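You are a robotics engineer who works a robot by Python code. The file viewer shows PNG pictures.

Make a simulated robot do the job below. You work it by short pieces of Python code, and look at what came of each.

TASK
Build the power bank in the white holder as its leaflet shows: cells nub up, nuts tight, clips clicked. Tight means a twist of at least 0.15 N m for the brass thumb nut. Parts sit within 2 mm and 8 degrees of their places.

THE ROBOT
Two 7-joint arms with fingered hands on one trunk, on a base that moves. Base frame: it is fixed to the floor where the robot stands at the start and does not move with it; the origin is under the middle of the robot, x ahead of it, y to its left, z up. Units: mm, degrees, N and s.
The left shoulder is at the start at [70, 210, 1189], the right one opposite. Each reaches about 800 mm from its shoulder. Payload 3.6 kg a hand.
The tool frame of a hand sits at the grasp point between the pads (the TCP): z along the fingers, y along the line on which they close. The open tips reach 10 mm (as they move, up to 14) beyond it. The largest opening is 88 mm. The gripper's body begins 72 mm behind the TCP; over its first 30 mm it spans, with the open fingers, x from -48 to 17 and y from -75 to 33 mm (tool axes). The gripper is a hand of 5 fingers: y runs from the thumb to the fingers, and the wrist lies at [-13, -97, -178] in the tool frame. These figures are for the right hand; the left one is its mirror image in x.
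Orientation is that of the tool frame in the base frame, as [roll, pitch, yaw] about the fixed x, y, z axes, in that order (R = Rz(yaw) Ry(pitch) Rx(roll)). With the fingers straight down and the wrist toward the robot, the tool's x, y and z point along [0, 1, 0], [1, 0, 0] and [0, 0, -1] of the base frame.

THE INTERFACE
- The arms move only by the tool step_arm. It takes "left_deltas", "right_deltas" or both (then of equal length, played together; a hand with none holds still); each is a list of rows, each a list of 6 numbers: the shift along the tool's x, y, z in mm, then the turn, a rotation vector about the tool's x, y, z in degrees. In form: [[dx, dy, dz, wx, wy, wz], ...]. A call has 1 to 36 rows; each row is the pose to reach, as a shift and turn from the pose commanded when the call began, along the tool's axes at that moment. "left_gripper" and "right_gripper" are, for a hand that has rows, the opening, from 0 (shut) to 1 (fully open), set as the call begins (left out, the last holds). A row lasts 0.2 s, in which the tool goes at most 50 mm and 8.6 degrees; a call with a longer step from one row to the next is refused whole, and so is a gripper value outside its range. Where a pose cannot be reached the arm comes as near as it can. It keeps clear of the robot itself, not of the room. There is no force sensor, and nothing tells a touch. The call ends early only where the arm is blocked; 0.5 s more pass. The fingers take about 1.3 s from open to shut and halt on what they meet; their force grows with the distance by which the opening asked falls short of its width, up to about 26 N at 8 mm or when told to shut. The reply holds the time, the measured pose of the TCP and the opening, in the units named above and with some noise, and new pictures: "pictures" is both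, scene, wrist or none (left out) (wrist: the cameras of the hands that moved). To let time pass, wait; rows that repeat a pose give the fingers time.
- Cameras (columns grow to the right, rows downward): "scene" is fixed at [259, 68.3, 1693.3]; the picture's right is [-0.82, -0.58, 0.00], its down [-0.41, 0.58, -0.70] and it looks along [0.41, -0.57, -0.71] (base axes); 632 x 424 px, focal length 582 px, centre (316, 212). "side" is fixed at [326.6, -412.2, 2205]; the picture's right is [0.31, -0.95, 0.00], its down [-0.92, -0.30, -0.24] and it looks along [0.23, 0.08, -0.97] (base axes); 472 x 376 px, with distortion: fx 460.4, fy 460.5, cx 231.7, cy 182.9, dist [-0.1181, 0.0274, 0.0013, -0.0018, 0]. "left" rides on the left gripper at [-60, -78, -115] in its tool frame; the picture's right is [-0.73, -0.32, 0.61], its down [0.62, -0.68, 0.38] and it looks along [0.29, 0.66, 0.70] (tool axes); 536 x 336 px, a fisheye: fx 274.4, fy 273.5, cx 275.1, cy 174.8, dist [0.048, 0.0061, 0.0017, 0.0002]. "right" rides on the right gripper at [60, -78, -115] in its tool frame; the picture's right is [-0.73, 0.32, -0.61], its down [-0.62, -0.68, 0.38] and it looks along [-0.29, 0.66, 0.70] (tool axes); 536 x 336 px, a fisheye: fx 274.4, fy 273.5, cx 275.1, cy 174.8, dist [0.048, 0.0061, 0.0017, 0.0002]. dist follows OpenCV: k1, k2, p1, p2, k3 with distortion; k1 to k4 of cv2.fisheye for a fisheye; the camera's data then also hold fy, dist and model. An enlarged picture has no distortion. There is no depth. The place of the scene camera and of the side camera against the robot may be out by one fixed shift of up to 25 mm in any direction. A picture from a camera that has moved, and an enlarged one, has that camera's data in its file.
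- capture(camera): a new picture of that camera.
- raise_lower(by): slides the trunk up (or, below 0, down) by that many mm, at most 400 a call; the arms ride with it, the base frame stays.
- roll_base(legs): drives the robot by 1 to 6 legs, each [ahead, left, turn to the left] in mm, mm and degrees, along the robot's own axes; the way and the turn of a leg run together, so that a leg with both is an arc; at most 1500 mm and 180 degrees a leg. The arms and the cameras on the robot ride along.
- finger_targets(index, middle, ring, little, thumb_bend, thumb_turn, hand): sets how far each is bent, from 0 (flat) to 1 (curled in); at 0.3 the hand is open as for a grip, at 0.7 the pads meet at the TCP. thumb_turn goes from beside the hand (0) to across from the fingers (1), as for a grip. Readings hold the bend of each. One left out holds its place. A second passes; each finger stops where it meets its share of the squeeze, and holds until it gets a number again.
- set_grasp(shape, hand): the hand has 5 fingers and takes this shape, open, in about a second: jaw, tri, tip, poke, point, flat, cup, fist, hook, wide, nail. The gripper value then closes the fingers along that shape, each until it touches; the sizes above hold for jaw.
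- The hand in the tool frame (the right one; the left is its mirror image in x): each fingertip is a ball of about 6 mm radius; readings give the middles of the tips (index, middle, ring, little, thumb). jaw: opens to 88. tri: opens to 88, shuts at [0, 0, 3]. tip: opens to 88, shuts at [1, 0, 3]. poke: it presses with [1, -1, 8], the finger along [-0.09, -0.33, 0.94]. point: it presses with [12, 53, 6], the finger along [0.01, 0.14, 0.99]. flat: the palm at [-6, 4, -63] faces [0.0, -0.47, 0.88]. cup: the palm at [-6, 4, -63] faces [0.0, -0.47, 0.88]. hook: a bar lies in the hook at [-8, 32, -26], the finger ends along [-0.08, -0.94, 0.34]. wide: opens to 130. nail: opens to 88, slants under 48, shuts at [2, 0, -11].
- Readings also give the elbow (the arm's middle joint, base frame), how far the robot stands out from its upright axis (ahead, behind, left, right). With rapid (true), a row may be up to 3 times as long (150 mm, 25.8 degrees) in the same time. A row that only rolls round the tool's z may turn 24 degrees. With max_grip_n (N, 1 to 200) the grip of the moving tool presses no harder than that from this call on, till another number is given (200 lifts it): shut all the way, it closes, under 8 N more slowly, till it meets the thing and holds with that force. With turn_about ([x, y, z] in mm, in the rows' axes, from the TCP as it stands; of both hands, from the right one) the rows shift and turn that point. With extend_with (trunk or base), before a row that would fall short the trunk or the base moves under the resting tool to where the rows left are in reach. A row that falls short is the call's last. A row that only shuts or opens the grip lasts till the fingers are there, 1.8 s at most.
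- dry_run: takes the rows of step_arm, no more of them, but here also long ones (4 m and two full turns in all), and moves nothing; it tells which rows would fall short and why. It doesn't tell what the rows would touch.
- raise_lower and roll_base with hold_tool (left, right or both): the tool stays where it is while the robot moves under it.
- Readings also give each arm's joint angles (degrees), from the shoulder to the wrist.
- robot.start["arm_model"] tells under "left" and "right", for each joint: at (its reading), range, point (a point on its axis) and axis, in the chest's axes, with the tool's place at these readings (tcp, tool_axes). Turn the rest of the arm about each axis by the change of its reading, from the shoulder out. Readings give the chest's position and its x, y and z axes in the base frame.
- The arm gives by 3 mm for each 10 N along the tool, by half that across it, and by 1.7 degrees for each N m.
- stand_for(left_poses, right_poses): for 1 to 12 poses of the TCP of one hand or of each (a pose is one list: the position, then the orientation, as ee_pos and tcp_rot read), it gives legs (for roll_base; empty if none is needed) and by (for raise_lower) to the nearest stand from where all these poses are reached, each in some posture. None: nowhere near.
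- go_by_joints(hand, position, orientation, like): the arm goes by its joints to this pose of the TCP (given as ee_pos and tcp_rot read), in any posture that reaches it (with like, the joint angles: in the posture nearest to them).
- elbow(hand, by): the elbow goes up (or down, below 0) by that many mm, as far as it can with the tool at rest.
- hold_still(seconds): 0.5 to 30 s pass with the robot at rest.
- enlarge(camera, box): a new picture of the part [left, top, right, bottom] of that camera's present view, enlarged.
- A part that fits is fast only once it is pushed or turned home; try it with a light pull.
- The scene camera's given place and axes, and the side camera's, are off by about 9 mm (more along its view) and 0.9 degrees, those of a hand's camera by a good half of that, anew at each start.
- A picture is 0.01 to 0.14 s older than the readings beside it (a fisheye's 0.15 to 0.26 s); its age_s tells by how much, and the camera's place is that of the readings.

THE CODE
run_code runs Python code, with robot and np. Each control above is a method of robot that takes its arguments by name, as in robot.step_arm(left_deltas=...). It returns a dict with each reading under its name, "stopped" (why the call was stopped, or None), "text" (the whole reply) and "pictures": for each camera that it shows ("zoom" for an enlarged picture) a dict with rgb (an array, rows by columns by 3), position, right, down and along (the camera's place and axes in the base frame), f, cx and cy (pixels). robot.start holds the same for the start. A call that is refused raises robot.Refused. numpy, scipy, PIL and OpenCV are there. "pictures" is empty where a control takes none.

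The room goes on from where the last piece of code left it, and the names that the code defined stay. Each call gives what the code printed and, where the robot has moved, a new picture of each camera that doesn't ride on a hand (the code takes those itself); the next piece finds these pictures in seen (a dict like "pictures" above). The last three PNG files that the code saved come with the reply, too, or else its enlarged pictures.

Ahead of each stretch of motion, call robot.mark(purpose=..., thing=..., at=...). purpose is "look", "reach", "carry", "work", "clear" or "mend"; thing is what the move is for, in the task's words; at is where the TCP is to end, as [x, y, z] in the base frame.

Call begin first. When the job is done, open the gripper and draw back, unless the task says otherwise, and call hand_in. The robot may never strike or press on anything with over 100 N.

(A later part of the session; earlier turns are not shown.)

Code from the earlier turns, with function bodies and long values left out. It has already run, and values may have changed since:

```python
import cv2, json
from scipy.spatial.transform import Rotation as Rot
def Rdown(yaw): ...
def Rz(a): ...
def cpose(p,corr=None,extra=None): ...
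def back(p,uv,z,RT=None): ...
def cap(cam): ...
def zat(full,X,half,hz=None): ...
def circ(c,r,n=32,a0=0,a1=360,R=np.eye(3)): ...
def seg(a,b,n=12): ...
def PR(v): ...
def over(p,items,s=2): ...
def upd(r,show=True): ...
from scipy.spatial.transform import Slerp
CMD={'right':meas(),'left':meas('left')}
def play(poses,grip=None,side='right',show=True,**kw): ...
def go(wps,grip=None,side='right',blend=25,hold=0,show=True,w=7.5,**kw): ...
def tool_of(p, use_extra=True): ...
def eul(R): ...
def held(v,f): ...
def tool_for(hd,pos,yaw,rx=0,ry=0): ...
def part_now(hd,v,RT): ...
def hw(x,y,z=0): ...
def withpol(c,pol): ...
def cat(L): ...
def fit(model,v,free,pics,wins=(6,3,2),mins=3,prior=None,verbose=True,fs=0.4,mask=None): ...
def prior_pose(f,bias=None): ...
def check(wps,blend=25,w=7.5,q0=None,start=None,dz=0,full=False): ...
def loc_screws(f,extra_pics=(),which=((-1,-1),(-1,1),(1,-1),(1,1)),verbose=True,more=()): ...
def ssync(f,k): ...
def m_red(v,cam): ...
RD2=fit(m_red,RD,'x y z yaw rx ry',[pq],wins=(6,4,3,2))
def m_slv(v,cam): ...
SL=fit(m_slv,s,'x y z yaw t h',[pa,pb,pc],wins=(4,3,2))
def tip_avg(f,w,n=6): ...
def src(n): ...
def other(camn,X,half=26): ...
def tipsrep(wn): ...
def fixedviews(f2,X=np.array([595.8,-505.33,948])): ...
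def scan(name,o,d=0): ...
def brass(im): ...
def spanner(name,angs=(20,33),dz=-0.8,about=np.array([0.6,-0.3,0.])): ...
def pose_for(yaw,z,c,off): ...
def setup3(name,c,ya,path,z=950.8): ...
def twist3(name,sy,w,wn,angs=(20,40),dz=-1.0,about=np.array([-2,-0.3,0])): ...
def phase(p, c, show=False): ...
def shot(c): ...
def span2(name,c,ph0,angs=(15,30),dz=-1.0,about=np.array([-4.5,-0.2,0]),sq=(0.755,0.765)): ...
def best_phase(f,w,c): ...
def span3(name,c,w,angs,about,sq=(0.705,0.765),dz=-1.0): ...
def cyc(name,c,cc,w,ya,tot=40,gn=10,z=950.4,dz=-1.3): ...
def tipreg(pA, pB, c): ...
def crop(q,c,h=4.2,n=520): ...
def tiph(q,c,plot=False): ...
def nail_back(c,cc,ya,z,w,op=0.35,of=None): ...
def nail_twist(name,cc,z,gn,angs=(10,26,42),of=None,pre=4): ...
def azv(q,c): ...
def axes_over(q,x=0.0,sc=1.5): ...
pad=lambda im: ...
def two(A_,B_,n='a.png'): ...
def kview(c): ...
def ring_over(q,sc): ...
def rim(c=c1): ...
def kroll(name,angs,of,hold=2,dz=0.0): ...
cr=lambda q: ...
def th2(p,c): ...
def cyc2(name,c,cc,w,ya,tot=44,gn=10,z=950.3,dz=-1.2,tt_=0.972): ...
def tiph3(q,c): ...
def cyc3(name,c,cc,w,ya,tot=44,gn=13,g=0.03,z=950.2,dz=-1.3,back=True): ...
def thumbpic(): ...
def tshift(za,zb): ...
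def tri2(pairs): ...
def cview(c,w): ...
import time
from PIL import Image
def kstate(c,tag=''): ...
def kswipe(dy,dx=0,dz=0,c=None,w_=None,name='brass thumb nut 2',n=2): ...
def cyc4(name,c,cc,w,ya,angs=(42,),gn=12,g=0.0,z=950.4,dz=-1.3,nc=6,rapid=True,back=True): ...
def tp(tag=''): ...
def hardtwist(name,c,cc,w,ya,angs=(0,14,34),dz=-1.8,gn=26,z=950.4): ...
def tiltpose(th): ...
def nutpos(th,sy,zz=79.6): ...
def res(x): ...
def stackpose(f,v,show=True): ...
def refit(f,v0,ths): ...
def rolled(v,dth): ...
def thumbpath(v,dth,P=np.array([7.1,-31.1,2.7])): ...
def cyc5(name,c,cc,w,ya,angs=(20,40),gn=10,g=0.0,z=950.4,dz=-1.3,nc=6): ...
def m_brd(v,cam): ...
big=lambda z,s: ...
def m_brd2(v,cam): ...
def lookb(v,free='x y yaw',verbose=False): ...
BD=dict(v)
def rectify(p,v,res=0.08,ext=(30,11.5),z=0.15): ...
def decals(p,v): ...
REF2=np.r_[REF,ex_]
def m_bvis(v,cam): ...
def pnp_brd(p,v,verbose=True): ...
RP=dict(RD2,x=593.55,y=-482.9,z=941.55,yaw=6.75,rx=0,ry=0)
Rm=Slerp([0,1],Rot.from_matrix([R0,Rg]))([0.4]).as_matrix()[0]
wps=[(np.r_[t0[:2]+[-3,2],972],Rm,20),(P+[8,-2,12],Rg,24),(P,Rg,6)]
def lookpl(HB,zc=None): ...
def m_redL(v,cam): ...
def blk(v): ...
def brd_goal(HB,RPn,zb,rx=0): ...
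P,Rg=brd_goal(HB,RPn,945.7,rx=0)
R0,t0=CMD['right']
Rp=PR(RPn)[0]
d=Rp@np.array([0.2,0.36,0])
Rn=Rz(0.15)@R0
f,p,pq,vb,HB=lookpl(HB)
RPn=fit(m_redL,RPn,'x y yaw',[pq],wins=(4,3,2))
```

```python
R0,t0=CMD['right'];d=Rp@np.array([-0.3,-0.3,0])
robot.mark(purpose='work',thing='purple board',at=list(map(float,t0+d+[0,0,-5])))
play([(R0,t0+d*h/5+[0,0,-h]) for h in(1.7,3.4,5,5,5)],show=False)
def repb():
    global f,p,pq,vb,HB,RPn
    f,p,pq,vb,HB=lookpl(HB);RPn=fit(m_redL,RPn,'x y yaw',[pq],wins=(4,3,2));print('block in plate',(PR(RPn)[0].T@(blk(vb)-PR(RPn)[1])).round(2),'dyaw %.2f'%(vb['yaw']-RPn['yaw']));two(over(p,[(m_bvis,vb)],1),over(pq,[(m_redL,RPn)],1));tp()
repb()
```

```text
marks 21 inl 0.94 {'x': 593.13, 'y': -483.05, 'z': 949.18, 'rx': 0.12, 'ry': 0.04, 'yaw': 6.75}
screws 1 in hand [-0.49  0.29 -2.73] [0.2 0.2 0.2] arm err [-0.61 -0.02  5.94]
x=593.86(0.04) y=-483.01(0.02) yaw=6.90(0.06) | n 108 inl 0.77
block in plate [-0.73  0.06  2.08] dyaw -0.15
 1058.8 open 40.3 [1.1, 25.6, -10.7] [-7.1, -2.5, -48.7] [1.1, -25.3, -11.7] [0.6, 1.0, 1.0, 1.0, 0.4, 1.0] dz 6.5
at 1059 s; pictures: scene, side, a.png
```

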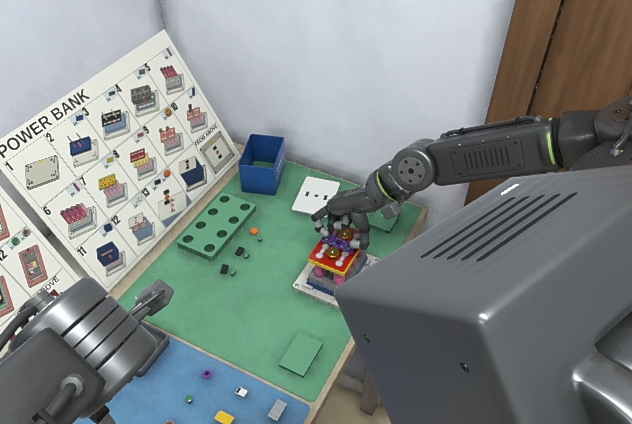

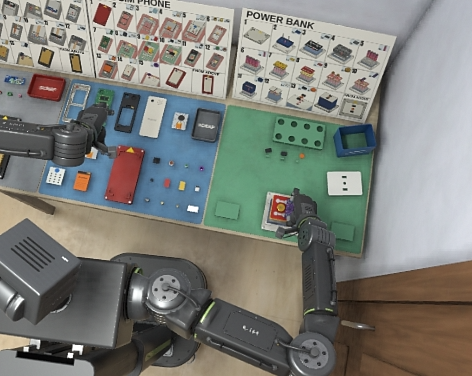

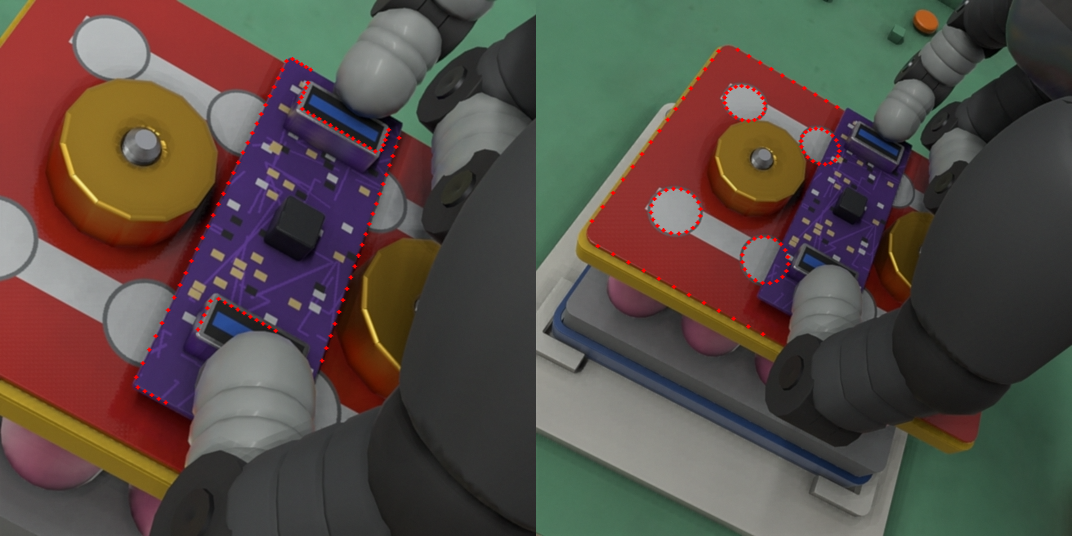

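```python
def relheight(p,pq,vb,RPn,show=True):
    s=cap('scene');q=zat(s,hw(0,8,73),42,5)
    Rs=fit(m_redL,RPn,'x y yaw',[q],wins=(5,3,2),verbose=False);Rh=fit(m_redL,RPn,'x y yaw',[pq],wins=(4,3,2),verbose=False)
    out=[]
    for pic,Rr in((p,Rh),(q,Rs)):
        v=dict(vb);D,im=decals(pic,v);dd=(D[:,None]-REF2[None]).reshape(-1,2);dd=dd[np.linalg.norm(dd,axis=1)<4];sc=[(np.linalg.norm(dd-d,axis=1)<0.5).sum() for d in dd];sh=dd[np.argmax(sc)];sh=dd[np.linalg.norm(dd-sh,axis=1)<0.5].mean(0)
        R,t=PR(v);X=t+R@np.r_[sh,0];o=cpose(pic)[1];Rp_,tp_=PR(Rr);out.append((Rp_.T@(o-tp_),Rp_.T@(X-o)/np.linalg.norm(X-o),max(sc)))
    A_=sum(np.eye(3)-np.outer(d,d) for o,d,n in out);b_=sum((np.eye(3)-np.outer(d,d))@o for o,d,n in out);X=np.linalg.solve(A_,b_)
    print('board top in plate',X.round(2),'miss',[round(float(np.linalg.norm((np.eye(3)-np.outer(d,d))@(X-o))),2) for o,d,n in out],[n for o,d,n in out],'rays',[d.round(2) for o,d,n in out])
    return q,Rs
q,Rs=relheight(p,pq,vb,RPn);Image.fromarray(over(q,[(m_redL,Rs)],2)).save('a.png')
z_=zat(f,hw(-25,8,73),16,4);Image.fromarray(z_['rgb']).save('b.png')
```

```text
board top in plate [ 0.19 -0.25  6.11] miss [0.07, 0.07] [np.int64(21), np.int64(19)] rays [array([ 0.54, -0.18, -0.82]), array([ 0.28, -0.61, -0.74])]
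at 1059 s; pictures: a.png, b.png
```

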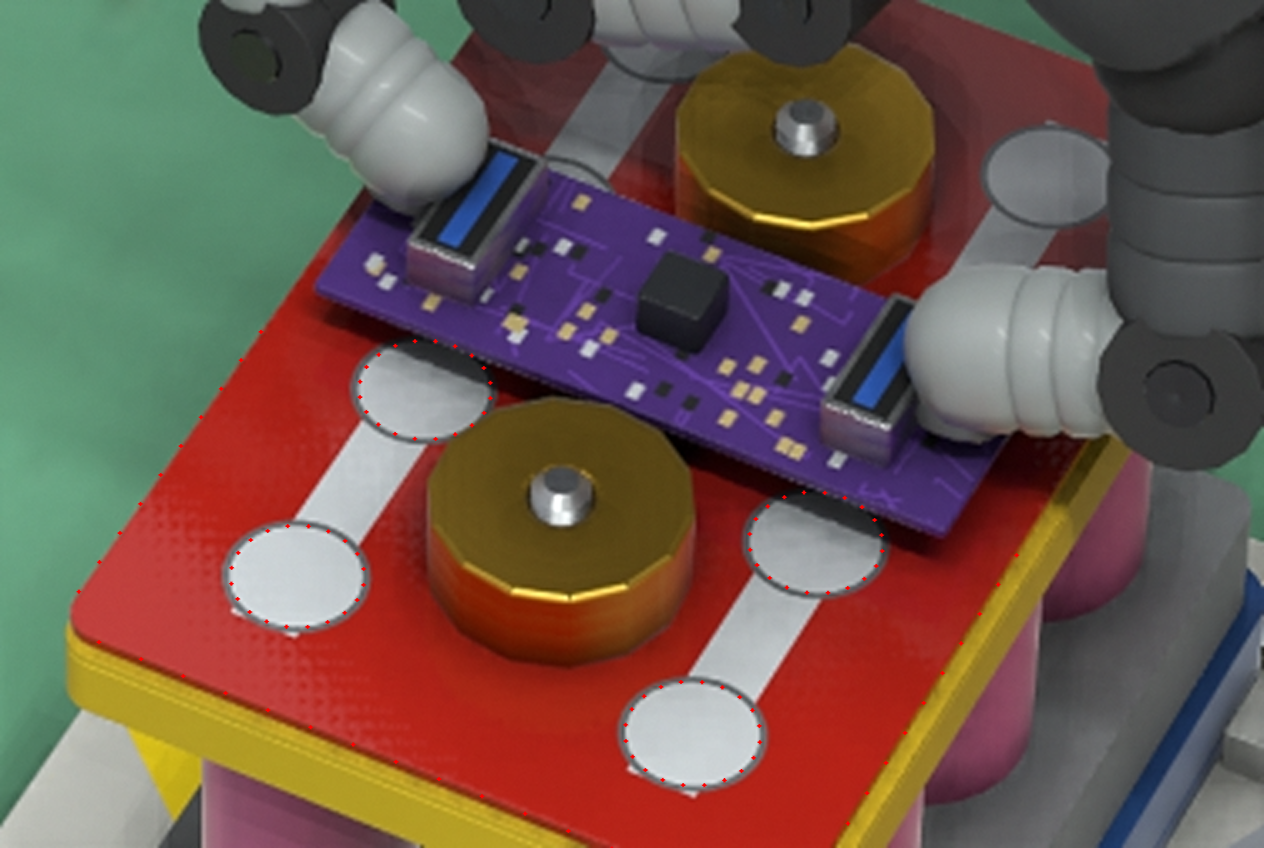

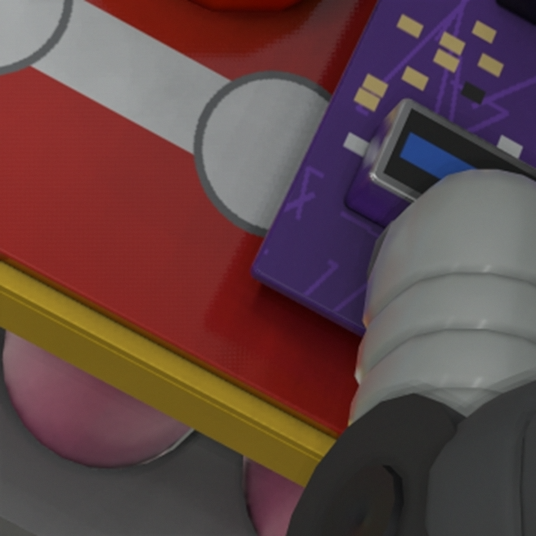

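```python
R0,t0=CMD['right'];d=Rp@np.array([-0.6,-0.4,0])
robot.mark(purpose='work',thing='purple board',at=list(map(float,t0+d+[0,0,-3.5])))
play([(R0,t0+d*h/3.5+[0,0,-h]) for h in(1.8,3.5,3.5,3.5)],show=False)
repb();q,Rs=relheight(p,pq,vb,RPn)
```

```text
marks 21 inl 0.97 {'x': 593.27, 'y': -483.03, 'z': 948.59, 'rx': 0.25, 'ry': -0.0, 'yaw': 6.83}
screws 1 in hand [-0.36  0.58 -3.29] [0.1 0.1 0. ] arm err [-0.2   0.46  8.29]
x=593.75(0.04) y=-483.08(0.02) yaw=6.94(0.06) | n 106 inl 0.81
block in plate [-0.47  0.13  1.49] dyaw -0.11
 1059.8 open 41.2 [1.5, 25.9, -12.3] [-7.1, -2.5, -48.7] [1.1, -25.3, -11.7] [0.6, 1.0, 1.0, 1.0, 0.4, 1.0] dz 8.6
board top in plate [ 0.07 -0.07  6.25] miss [0.0, 0.0] [np.int64(21), np.int64(19)] rays [array([ 0.55, -0.17, -0.82]), array([ 0.28, -0.61, -0.74])]
at 1060 s; pictures: scene, side, a.png
```

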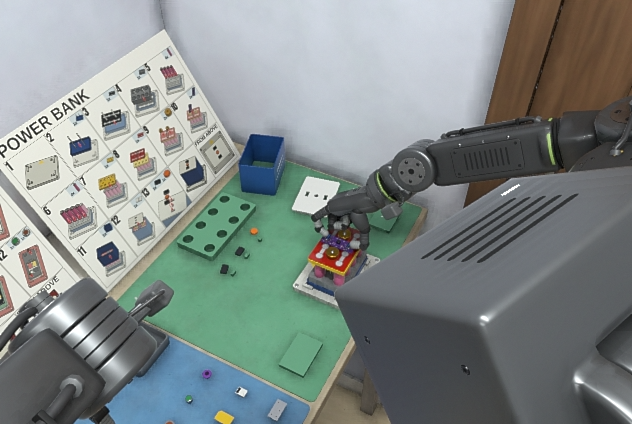

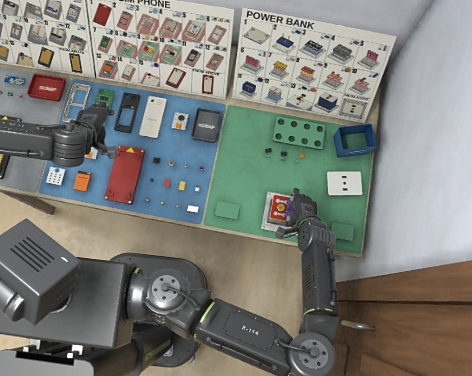

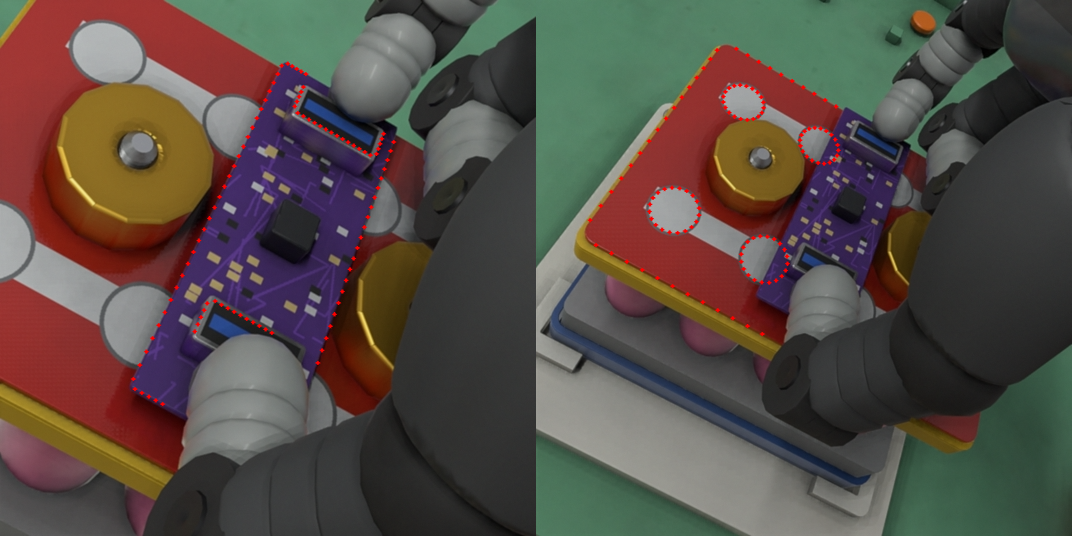

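```python
R0,t0=CMD['right'];d=Rp@np.array([0.9,0.7,0])
robot.mark(purpose='work',thing='purple board',at=list(map(float,t0+d+[0,0,11.8])))
play([(R0,t0+d*min(h/8.5,1)+[0,0,h]) for h in(4,8,10,11.8,11.8,11.8)],show=False)
repb();q,Rs=relheight(p,pq,vb,RPn)
```

```text
marks 21 inl 0.94 {'x': 593.36, 'y': -482.99, 'z': 948.38, 'rx': 0.18, 'ry': 0.06, 'yaw': 6.86}
screws 2 in hand [-0.81  0.1  -1.22] [-0.3 -0.3 -0.3] arm err [-0.45 -0.39 -1.61]
x=593.61(0.04) y=-483.12(0.02) yaw=6.88(0.06) | n 107 inl 0.79
block in plate [-0.24  0.18  1.28] dyaw -0.02
 1061.1 open 38.2 [1.6, 24.5, -9.9] [-7.1, -2.5, -48.7] [1.3, -26.1, -10.9] [0.6, 1.0, 1.0, 1.0, 0.4, 1.0] dz -0.6
board top in plate [0.02 0.07 6.43] miss [0.01, 0.01] [np.int64(21), np.int64(19)] rays [array([ 0.53, -0.17, -0.83]), array([ 0.28, -0.61, -0.74])]
at 1061 s; pictures: scene, side, a.png
```

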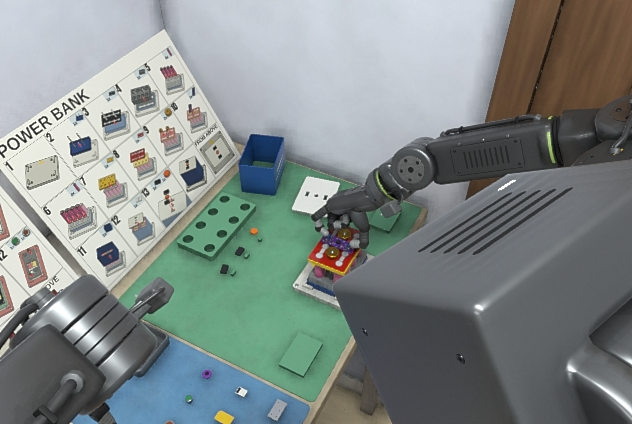

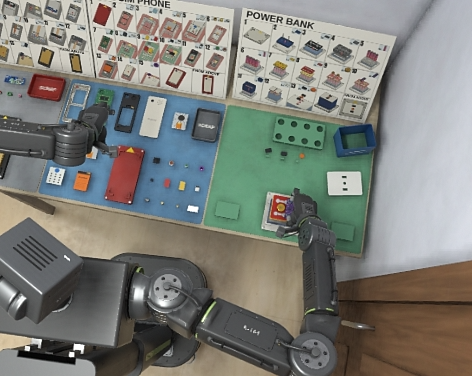

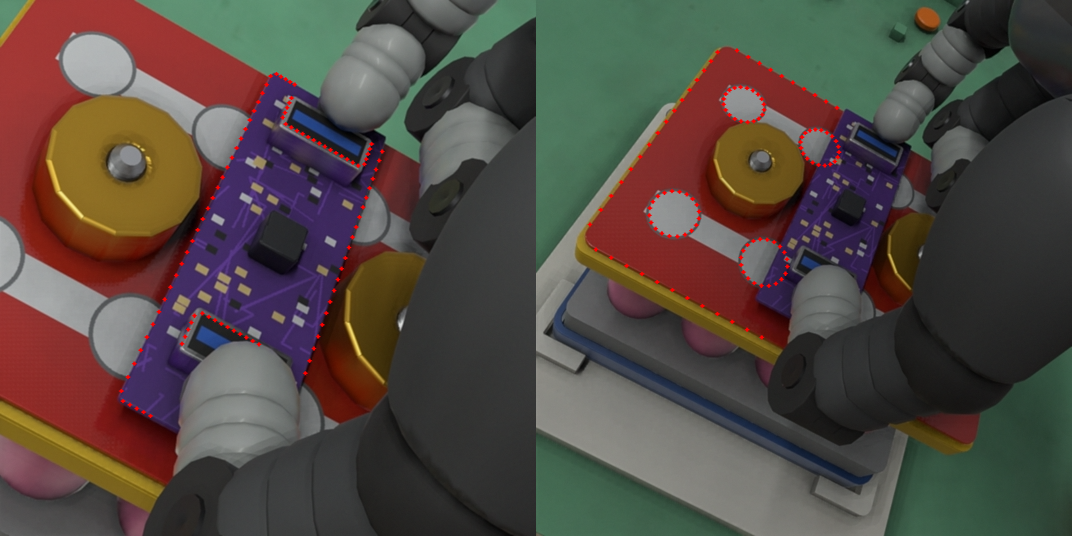

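```python
R0,t0=CMD['right']
play([(R0,t0+[0,0,h]) for h in(1.3,2.6,2.6,2.6)],show=False)
repb();q,Rs=relheight(p,pq,vb,RPn)
```

```text
marks 18 inl 0.91 {'x': 593.17, 'y': -482.93, 'z': 948.5, 'rx': 0.06, 'ry': -0.02, 'yaw': 6.91}
screws 2 in hand [-1.91 -1.23  3.18] [ 0.  -0.  -0.1] arm err [ 0.66 -0.34  0.46]
x=593.48(0.04) y=-483.03(0.02) yaw=6.90(0.06) | n 109 inl 0.76
block in plate [-0.29  0.14  1.4 ] dyaw 0.02
 1062.4 open 35.6 [1.4, 22.7, -10.1] [-7.1, -3.4, -39.7] [1.5, -24.4, -11.4] [0.63, 0.93, 0.95, 0.96, 0.42, 1.0] dz 0.9
board top in plate [0.04 0.01 6.38] miss [0.02, 0.02] [np.int64(18), np.int64(19)] rays [array([ 0.51, -0.17, -0.84]), array([ 0.28, -0.61, -0.74])]
at 1062 s; pictures: scene, side, a.png
```

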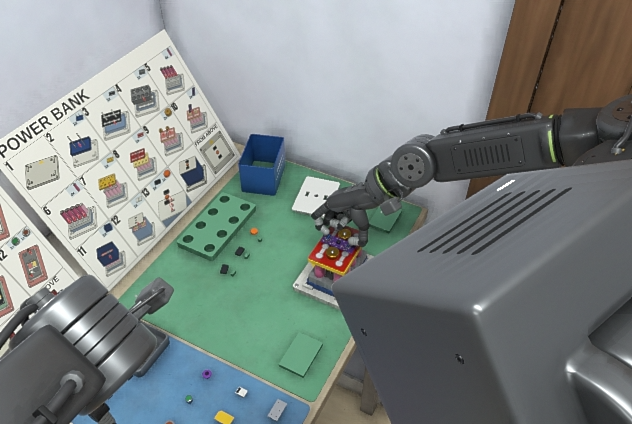

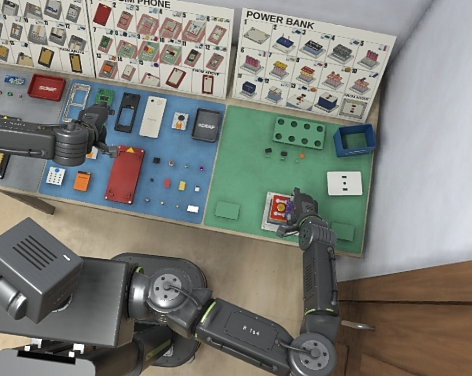

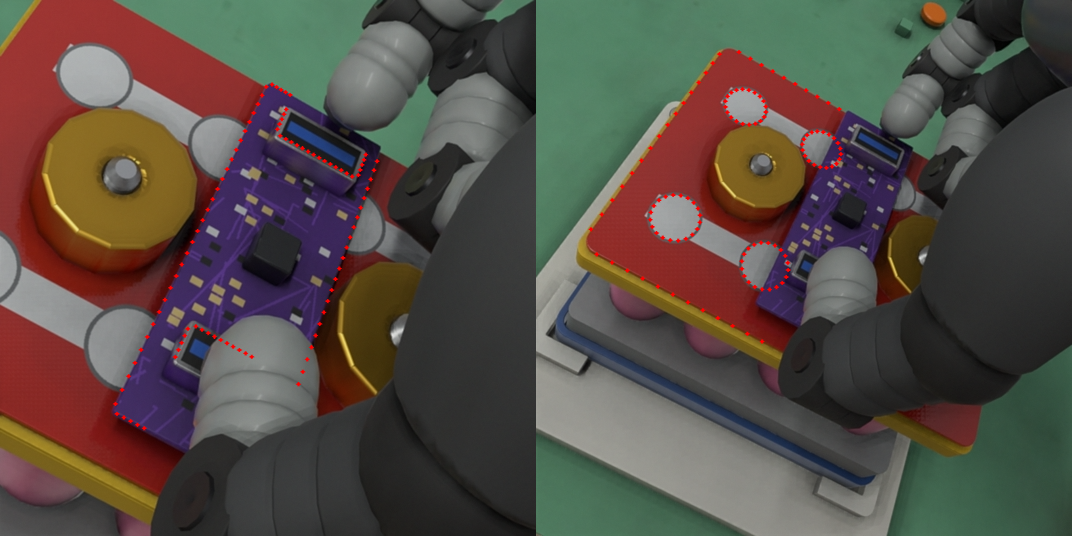

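```python
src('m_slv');print(SL);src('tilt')
def Rlean(yaw,lean,pitch=0):
    # lean>0: wrist goes to the left (about the pinch line)
    return Rdown(yaw)@Rot.from_rotvec(np.radians([0,-lean,0])).as_matrix()@Rot.from_rotvec(np.radians([pitch,0,0])).as_matrix()
Rs_=Rlean(24.7,10);ts=np.array([862.9,-614.6,921]);print((ts+Rs_@[-13,-97,-178]).round(0),(ts+Rs_@[60,-78,-115]).round(0))
R0,t0=CMD['right']
wps=[(t0+[0,0,22],R0,12),(np.array([800,-585,1000.]),Rs_,45),(ts+[0,0,40],Rs_,25),(ts,Rs_,12)];Q=check(wps);
wps+=[(ts+[-10,6,110],Rs_,25),(np.array([593.5,-483,1040]),Rlean(7,10),35),(np.array([593.5,-483,943]),Rlean(7,10),15)];Q=check(wps)
s=cap('scene');Image.fromarray(zat(s,[863,-615,900],85,45)['rgb']).save('a.png')
```

```text
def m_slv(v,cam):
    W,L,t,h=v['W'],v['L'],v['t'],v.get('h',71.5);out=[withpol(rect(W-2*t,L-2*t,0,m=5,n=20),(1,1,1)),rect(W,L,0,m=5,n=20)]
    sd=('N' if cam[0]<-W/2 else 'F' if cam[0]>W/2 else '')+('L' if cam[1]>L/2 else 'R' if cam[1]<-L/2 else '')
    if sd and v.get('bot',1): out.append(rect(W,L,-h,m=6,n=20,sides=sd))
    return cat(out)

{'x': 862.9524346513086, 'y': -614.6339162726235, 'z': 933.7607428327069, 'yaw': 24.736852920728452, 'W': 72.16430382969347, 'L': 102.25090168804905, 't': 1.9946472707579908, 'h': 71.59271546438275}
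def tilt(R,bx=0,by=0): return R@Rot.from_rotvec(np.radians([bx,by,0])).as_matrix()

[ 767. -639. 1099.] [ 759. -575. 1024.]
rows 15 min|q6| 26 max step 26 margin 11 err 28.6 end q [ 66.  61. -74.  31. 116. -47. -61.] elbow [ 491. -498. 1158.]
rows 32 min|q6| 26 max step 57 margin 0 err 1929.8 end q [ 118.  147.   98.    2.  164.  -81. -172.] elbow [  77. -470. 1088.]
at 1062 s; pictures: a.png
```

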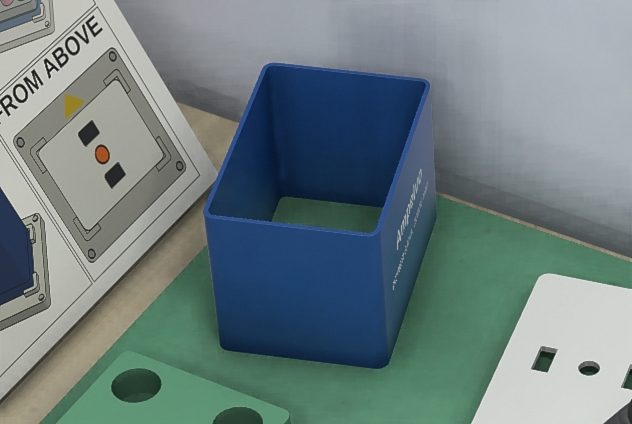

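```python
for lean in(16,20,24):
    Rs_=Rlean(24.7,lean);ts=np.array([862.9,-614.6,923]);print(lean,(ts+Rs_@[-13,-97,-178]).round(0),(ts+Rs_@[60,-78,-115]).round(0))
    wps=[(t0+[0,0,22],R0,12),(np.array([800,-585,985.]),Rs_,35),(ts+[0,0,35],Rs_,22),(ts,Rs_,12)];Q=check(wps);
    wps+=[(ts+[-6,4,40],Rs_,15),(np.array([750,-550,1040]),Rlean(16,lean),25),(np.array([593.5,-483,1040]),Rlean(7,lean),30),(np.array([593.5,-483,943]),Rlean(7,lean),15)];Q=check(wps)
```

```text
16 [ 759. -622. 1098.] [ 755. -566. 1017.]
rows 16 min|q6| 26 max step 12 margin 17 err 0.0 end q [ 69.  55. -74.  19. 115. -46. -69.] elbow [ 515. -471. 1157.]
rows 35 min|q6| 26 max step 14 margin 8 err 0.0 end q [  78.  112. -105.  133.   35.  -47.   45.] elbow [ 256. -588. 1231.]
20 [ 754. -611. 1095.] [ 752. -560. 1011.]
rows 16 min|q6| 26 max step 11 margin 27 err 0.0 end q [ 67.  61. -76.  33. 108. -39. -60.] elbow [ 492. -497. 1158.]
rows 35 min|q6| 26 max step 12 margin 6 err 0.0 end q [  76.  111. -103.  134.   29.  -51.   49.] elbow [ 265. -588. 1233.]
24 [ 749. -600. 1091.] [ 750. -555. 1004.]
rows 16 min|q6| 26 max step 10 margin 27 err 0.0 end q [ 65.  64. -77.  41. 101. -34. -53.] elbow [ 480. -509. 1160.]
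rows 35 min|q6| 26 max step 11 margin 4 err 0.0 end q [  72.  109. -102.  135.   24.  -55.   52.] elbow [ 275. -589. 1236.]
at 1062 s; pictures: none, as the robot has not moved
```

```python
LEAN=18;R0,t0=CMD['right'];Rs_=Rlean(24.7,LEAN);ts=np.array([862.9,-614.6,923])
robot.mark(purpose='reach',thing='blue sleeve',at=list(map(float,ts)))
wps=[(t0+[0,0,24],R0,12),(np.array([770,-570,992.]),Rlean(19,LEAN-4),35),(ts+[-12,3,48],Rs_,25)];check(wps)
go(wps,grip=0.54)
upd(robot.set_grasp(shape='tri',hand='right'));tp()
f=cap('right');prior_pose(f);Image.fromarray(cv2.resize(over(f,[(m_slv,SL)],1),(1072,672))).save('a.png')
```

```text
rows 13 min|q6| 26 max step 11 margin 27 err 0.0 end q [ 71.  69. -76.  45. 102. -44. -50.] elbow [ 469. -522. 1182.]
t 1065.6 stop None pos [851.2, -612.4, 974.2] rot [179.9, 18.0, 114.9] open 47.9 q [70.2, 69.0, -74.5, 45.5, 101.2, -43.9, -50.0] elbow [466.2, -526.4, 1187.0] chest z 1224.3
   off cmd [ 0.3 -0.8  3.2] [ 0.04 -0.09  0.23]
t 1066.5 stop None pos [852.2, -613.2, 973.1] rot [180.0, 18.1, 114.9] open 80.1 q [70.1, 69.1, -74.6, 45.6, 101.1, -43.7, -49.9] elbow [466.2, -526.4, 1187.0] chest z 1224.3
 1066.5 open 80.1 [6.7, 47.6, 3.5] [-8.8, 44.9, 3.1] [0.5, -48.4, 2.4] [0.32, 0.33, 0.95, 0.96, 0.34, 0.97] dz 2.1
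at 1067 s; pictures: scene, side, a.png
```

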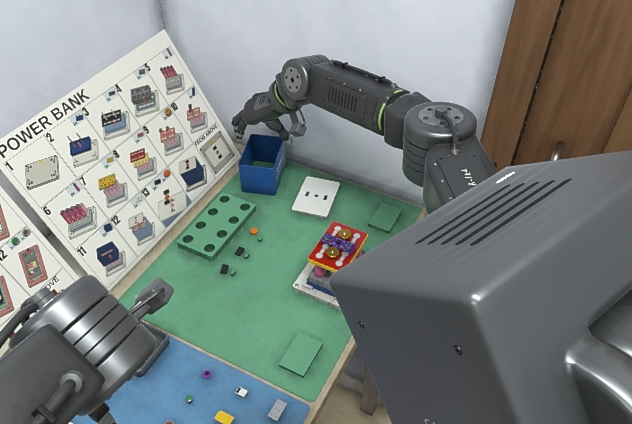

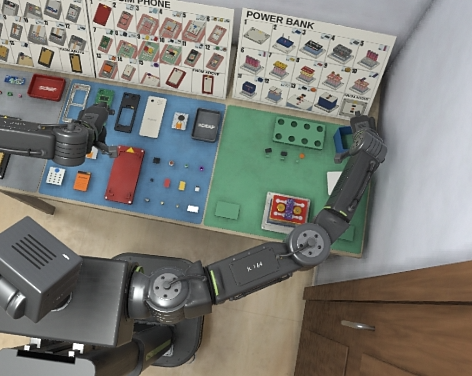

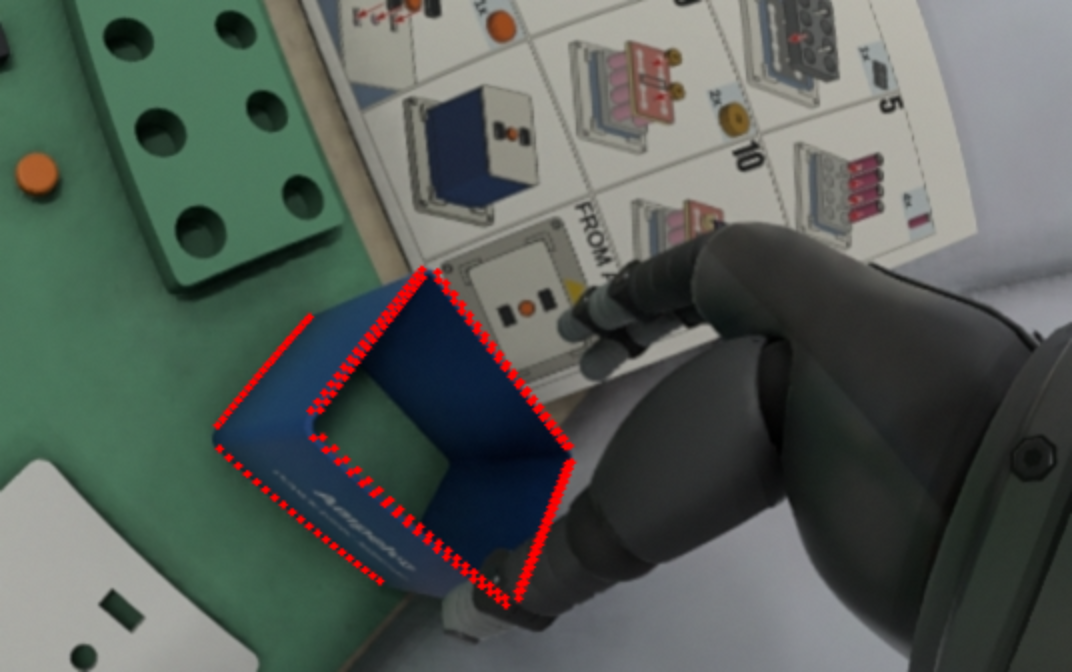

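```python
print('leaflet foot',back(f,np.array([[205,125],[175,60.]]),860).round(0))
p=zat(f,[SL['x'],SL['y'],SL['z']-30],68,38);p['extra']=f['extra'];u=fit(m_slv,SL,'x y yaw',[p],wins=(6,4,3,2));u2=fit(m_slv,SL,'x y z yaw',[p],wins=(6,4,3,2));print((tool_of(f)[1]-CMD['right'][1]).round(2))
SLp=dict(u2);ssync(f,0.3)
Rs_=Rlean(SLp['yaw'],LEAN);ts=np.array([SLp['x'],SLp['y'],SLp['z']-13.5])-Rs_@np.array([-0.2,-0.5,3.0])
robot.mark(purpose='reach',thing='blue sleeve',at=list(map(float,ts)))
go([(ts+[0,0,32],Rs_,12),(ts+[0,0,12],Rs_,9),(ts,Rs_,6)],grip=1.0,blend=5,hold=2);tp()
time.sleep(0.3);f=cap('right');prior_pose(f);p2=zat(f,[SL['x'],SL['y'],SL['z']-30],68,38);p2['extra']=f['extra'];u=fit(m_slv,SLp,'x y z yaw',[p2],wins=(6,4,3,2));print('sleeve in tool',held(u,f)[1].round(2),(tool_of(f)[1]-CMD['right'][1]).round(2))
two(over(p2,[(m_slv,u)],1),zat(cap('scene'),[863,-615,915],85,45)['rgb'])
```

```text
leaflet foot [[ 940. -540.  860.]
 [ 929. -467.  860.]]
x=862.10(0.02) y=-615.20(0.02) yaw=24.69(0.04) | n 173 inl 0.96
x=862.06(0.04) y=-615.19(0.02) z=933.82(0.06) yaw=24.69(0.04) | n 173 inl 0.97
[ 0.79 -1.17  1.34]
   arm err [ 0.79 -1.17  1.34]
t 1069.4 stop None pos [862.3, -613.7, 925.1] rot [180.0, 18.2, 114.9] open 82.9 q [64.9, 60.7, -70.2, 31.7, 106.6, -41.5, -60.9] elbow [490.3, -493.6, 1159.4] chest z 1224.3
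   off cmd [0.26 0.27 1.99] [-0.18 -0.08  0.21]
 1069.4 open 82.9 [7.1, 48.8, 1.6] [-6.7, 50.2, 4.1] [-0.1, -50.0, 1.3] [0.3, 0.3, 0.95, 0.96, 0.34, 0.98] dz 2.0
x=861.51(0.05) y=-614.21(0.02) z=934.48(0.06) yaw=24.76(0.04) | n 146 inl 0.87
sleeve in tool [-3.46 -0.35 -9.18] [-0.4   0.3   1.56]
at 1069 s; pictures: scene, side, a.png
```

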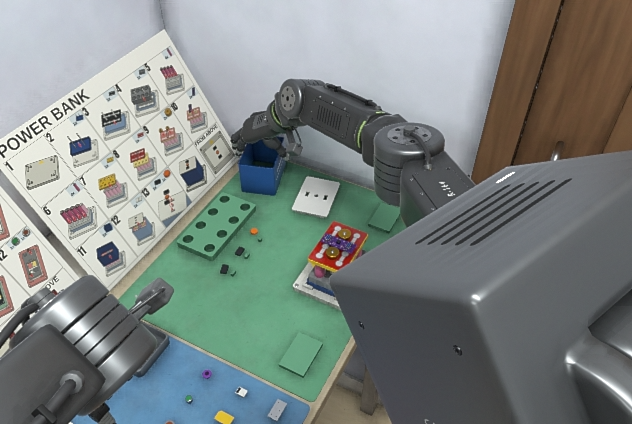

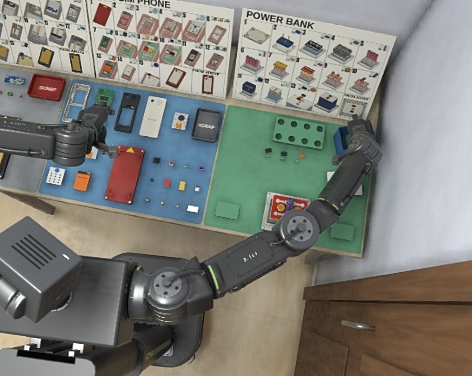

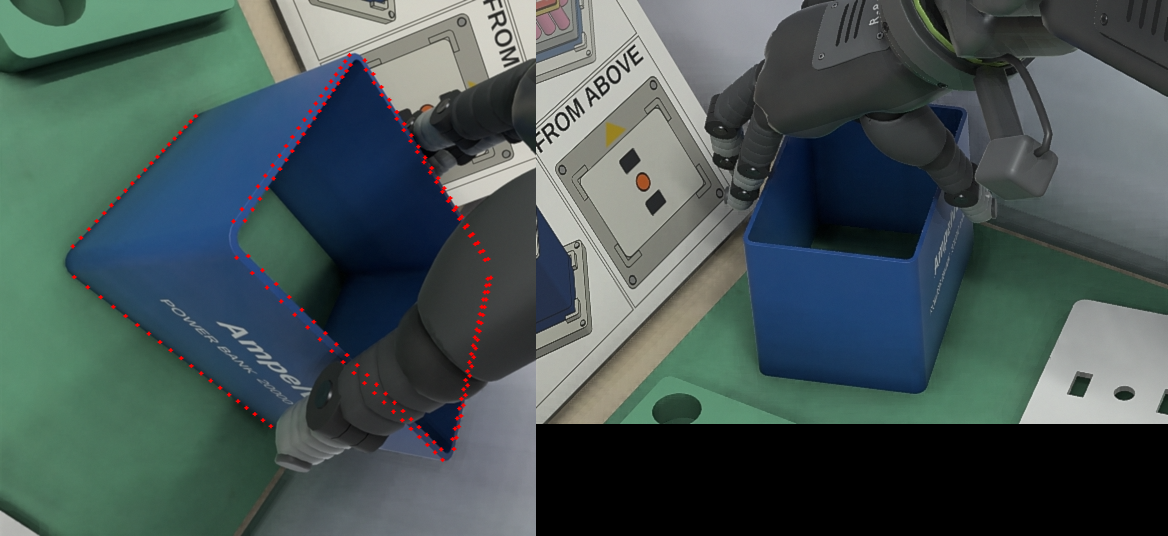

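```python
R0,t0=CMD['right']
play([(R0,t0+[0,0,-0.7])]*4,grip=0.745,max_grip_n=10,show=False);tp()
f=cap('right');prior_pose(f);p2=zat(f,[SL['x'],SL['y'],SL['z']-30],68,38);p2['extra']=f['extra'];u=fit(m_slv,u,'x y z yaw rx ry',[p2],wins=(6,4,3,2));HS=held(u,f);print(HS[1].round(2))
R0,t0=CMD['right'];robot.mark(purpose='carry',thing='blue sleeve',at=[593.5,-483,1030])
play([(R0,t0+[-0.15*h,0.1*h,h]) for h in(2,7,14,22,26,26)],show=False);tp()
def lookslv(HS,loc=True):
    time.sleep(0.3);f=cap('right');obs=[]
    if loc: obs=loc_screws(f,verbose=False)
    else: prior_pose(f)
    w_=part_now(HS,SL,tool_of(f));R,t=PR(w_);p=zat(f,t-R@[0,0,32],66,40);p['extra']=f['extra'];u=fit(m_slv,w_,'x y z yaw rx ry',[p],wins=(8,5,3,2));h=held(u,f)
    print('screws',len(obs),'in hand',h[1].round(2),np.degrees(Rot.from_matrix(h[0]@HS[0].T).as_rotvec()).round(2),'arm err',(tool_of(f)[1]-CMD['right'][1]).round(2));return f,p,u,h
f,p,u2,HS2=lookslv(HS,False);two(over(p2,[(m_slv,u)],1),over(p,[(m_slv,u2)],1))
```

```text
1071.0 open 74.1 [7.2, 43.2, 3.8] [-7.1, 39.2, 2.7] [-0.2, -42.4, 2.7] [0.34, 0.4, 0.99, 1.0, 0.37, 0.98] dz 2.6
x=860.74(0.04) y=-615.13(0.02) z=934.77(0.06) yaw=25.28(0.04) rx=-0.09(0.03) ry=0.62(0.03) | n 143 inl 0.90
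[-4.47 -1.49 -8.87]
 1072.5 open 73.2 [6.7, 44.1, 3.8] [-8.4, 37.9, 3.3] [-0.2, -42.4, 2.7] [0.34, 0.41, 1.0, 1.0, 0.37, 0.99] dz 1.8
x=855.53(0.06) y=-612.87(0.04) z=960.76(0.07) yaw=25.59(0.05) rx=-0.79(0.04) ry=0.83(0.04) | n 121 inl 0.70
screws 0 in hand [-5.61 -1.95 -9.07] [ 0.06 -0.6  -0.3 ] arm err [-1.89  1.59  1.98]
at 1073 s; pictures: scene, side, a.png
```

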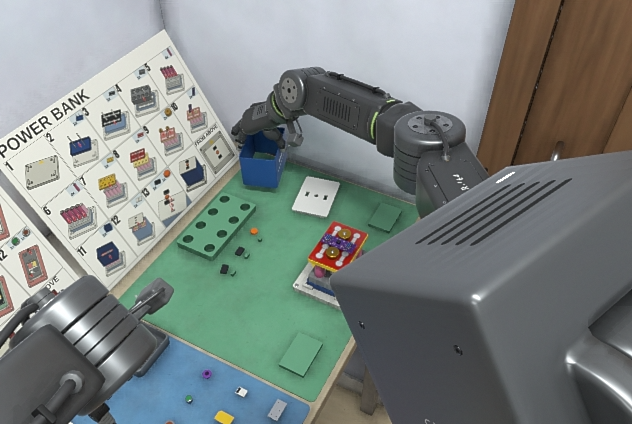

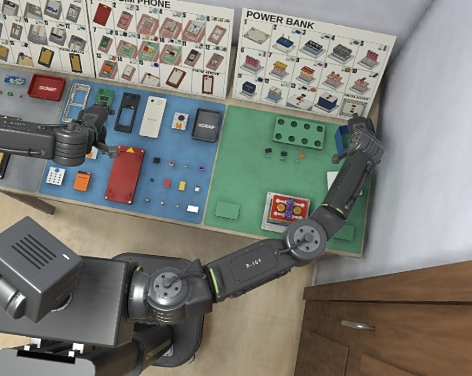

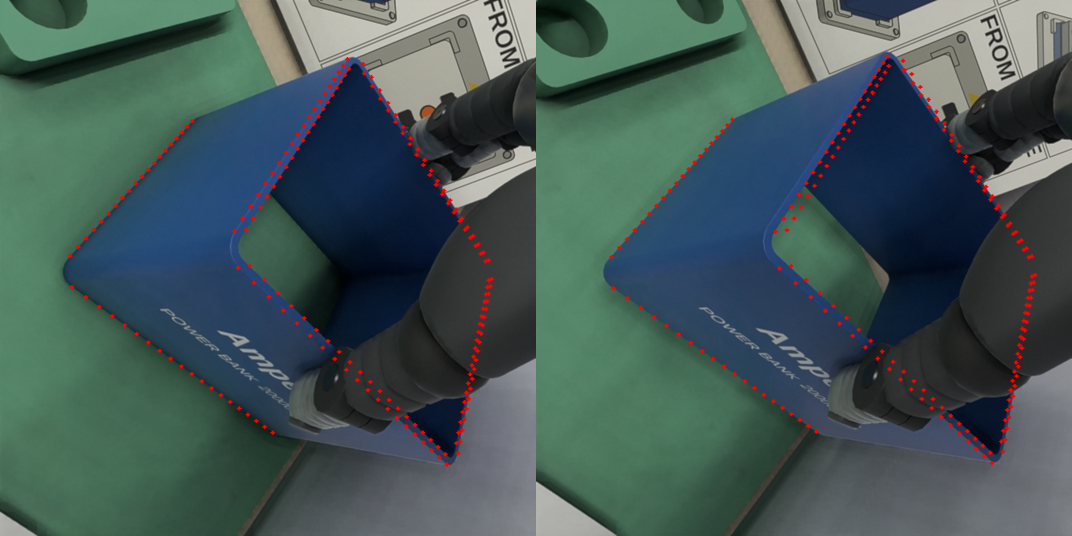

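```python
def m_slv2(v,cam):
    W,L,t,h=v['W'],v['L'],v['t'],v['h'];w,l=W/2,L/2;wi,li=w-t,l-t;r=v.get('rc',4.0)
    out=[seg((wi-4,li,0),(-wi+4,li,0),22),seg((wi,5,0),(wi,li-4,0),14),seg((-wi,li-4,0),(-wi,14,0),14),seg((w,12,0),(w,l-5,0),10),
         seg((-w,l-6,-h),(-w,-l+6,-h),30),seg((w-6,l,-h),(-w+6,l,-h),24)]
    if v.get('inb',1): out+=[seg((wi,-li+8,-h),(wi,8,-h),14)]
    for sx,sy in((1,1),(-1,-1)):
        c=np.array([sx*(w-r),sy*(l-r)]);d=c-cam[:2];D=np.linalg.norm(d);n=np.array([-d[1],d[0]])/D;n=n if n@[sx,sy]>0 else -n;q=c+r*n
        out.append(seg((q[0],q[1],-4),(q[0],q[1],-h+4),16))
    return cat(out)
SL2=dict(SL,rc=4.0)
a=fit(m_slv2,dict(u,rc=4.0),'x y z yaw rx ry rc',[p2],wins=(5,3,2));b=fit(m_slv2,dict(u2,rc=a['rc']),'x y z yaw rx ry rc',[p],wins=(8,5,3,2))
b2=fit(m_slv2,b,'x y z yaw rx ry rc t h',[p],wins=(3,2))
two(over(p2,[(m_slv2,a)],1),over(p,[(m_slv2,b)],1));print(held(b,f)[1])
```

```text
x=860.70(0.05) y=-615.21(0.03) z=934.75(0.07) yaw=25.25(0.03) rx=-0.05(0.03) ry=0.57(0.03) rc=5.28(0.13) | n 158 inl 0.92
x=855.20(0.05) y=-611.77(0.03) z=960.29(0.07) yaw=25.20(0.03) rx=-2.08(0.03) ry=0.90(0.03) rc=4.99(0.14) | n 159 inl 0.97
x=855.13(0.13) y=-611.74(0.06) z=960.34(0.11) yaw=25.20(0.03) rx=-2.12(0.08) ry=0.86(0.07) rc=5.05(0.22) t=2.04(0.08) h=71.62(0.20) | n 159 inl 0.96
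[-4.38 -1.79 -8.98]
at 1073 s; pictures: a.png
```

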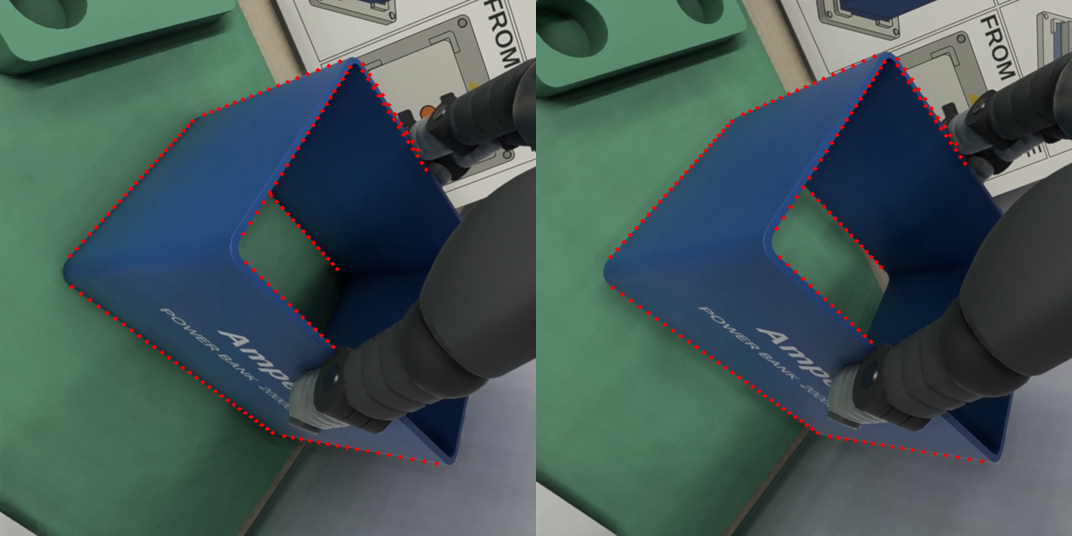

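```python
SL2=dict(SL,rc=5.05);HS=held(b,f);ssync(f,0.2)
def lookslv(HS,loc=True):
    time.sleep(0.3);f=cap('right');obs=[]
    if loc: obs=loc_screws(f,verbose=False)
    else: prior_pose(f)
    w_=part_now(HS,SL2,tool_of(f));R,t=PR(w_);p=zat(f,t-R@[0,0,36],66,42);p['extra']=f['extra'];u=fit(m_slv2,w_,'x y z yaw rx ry',[p],wins=(8,5,3,2));h=held(u,f)
    print('screws',len(obs),'in hand',h[1].round(2),np.degrees(Rot.from_matrix(h[0]@HS[0].T).as_rotvec()).round(2),'arm err',(tool_of(f)[1]-CMD['right'][1]).round(2));return f,p,u,h
P1,R1=tool_for(HS,[790,-575,1028],19);P2,R2=tool_for(HS,[690,-522,1040],11);P3,R3=tool_for(HS,[593.6,-483,1033],6.9)
wps=[(P1,R1,24),(P2,R2,30),(P3+[6,-2,2],R3,24),(P3,R3,6)];check(wps,blend=35)
robot.mark(purpose='carry',thing='blue sleeve',at=list(map(float,P3+[0,0,-77])))
go(wps,blend=35,hold=3);tp()
f,p,u,HS=lookslv(HS);pq=zat(f,hw(0,0,60),66,25);pq['extra']=f['extra'];two(over(p,[(m_slv2,u)],1),over(pq,[(m_redL,RPn)],1));Image.fromarray(cv2.resize(f['rgb'],(1072,672))).save('b.png')
```

```text
arm err [-1.89  1.59  1.98]
rows 15 min|q6| 41 max step 11 margin 7 err 0.0 end q [ 70. 117. -83. 137.  51. -51.  38.] elbow [ 238. -583. 1267.]
t 1076.8 stop None pos [595.5, -478.7, 1024.3] rot [178.9, 16.1, 96.5] open 72.8 q [75.1, 117.2, -84.9, 137.4, 53.1, -54.0, 35.4] elbow [234.2, -585.4, 1251.1] chest z 1219.9
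   off cmd [0.16 2.37 1.11] [-0.03 -0.11  0.25]
 1076.8 open 72.8 [6.6, 43.1, 4.2] [-6.6, 38.2, 2.6] [0.1, -42.7, 1.3] [0.34, 0.41, 1.0, 1.0, 0.38, 0.99] dz 1.1
x=593.42(0.04) y=-481.80(0.03) z=1033.38(0.06) yaw=7.26(0.03) rx=1.16(0.03) ry=0.36(0.03) | n 159 inl 0.98
screws 3 in hand [-4.55 -2.16 -8.86] [ 0.33  0.96 -0.27] arm err [0.16 1.49 0.46]
at 1077 s; pictures: scene, side, a.png, b.png
```

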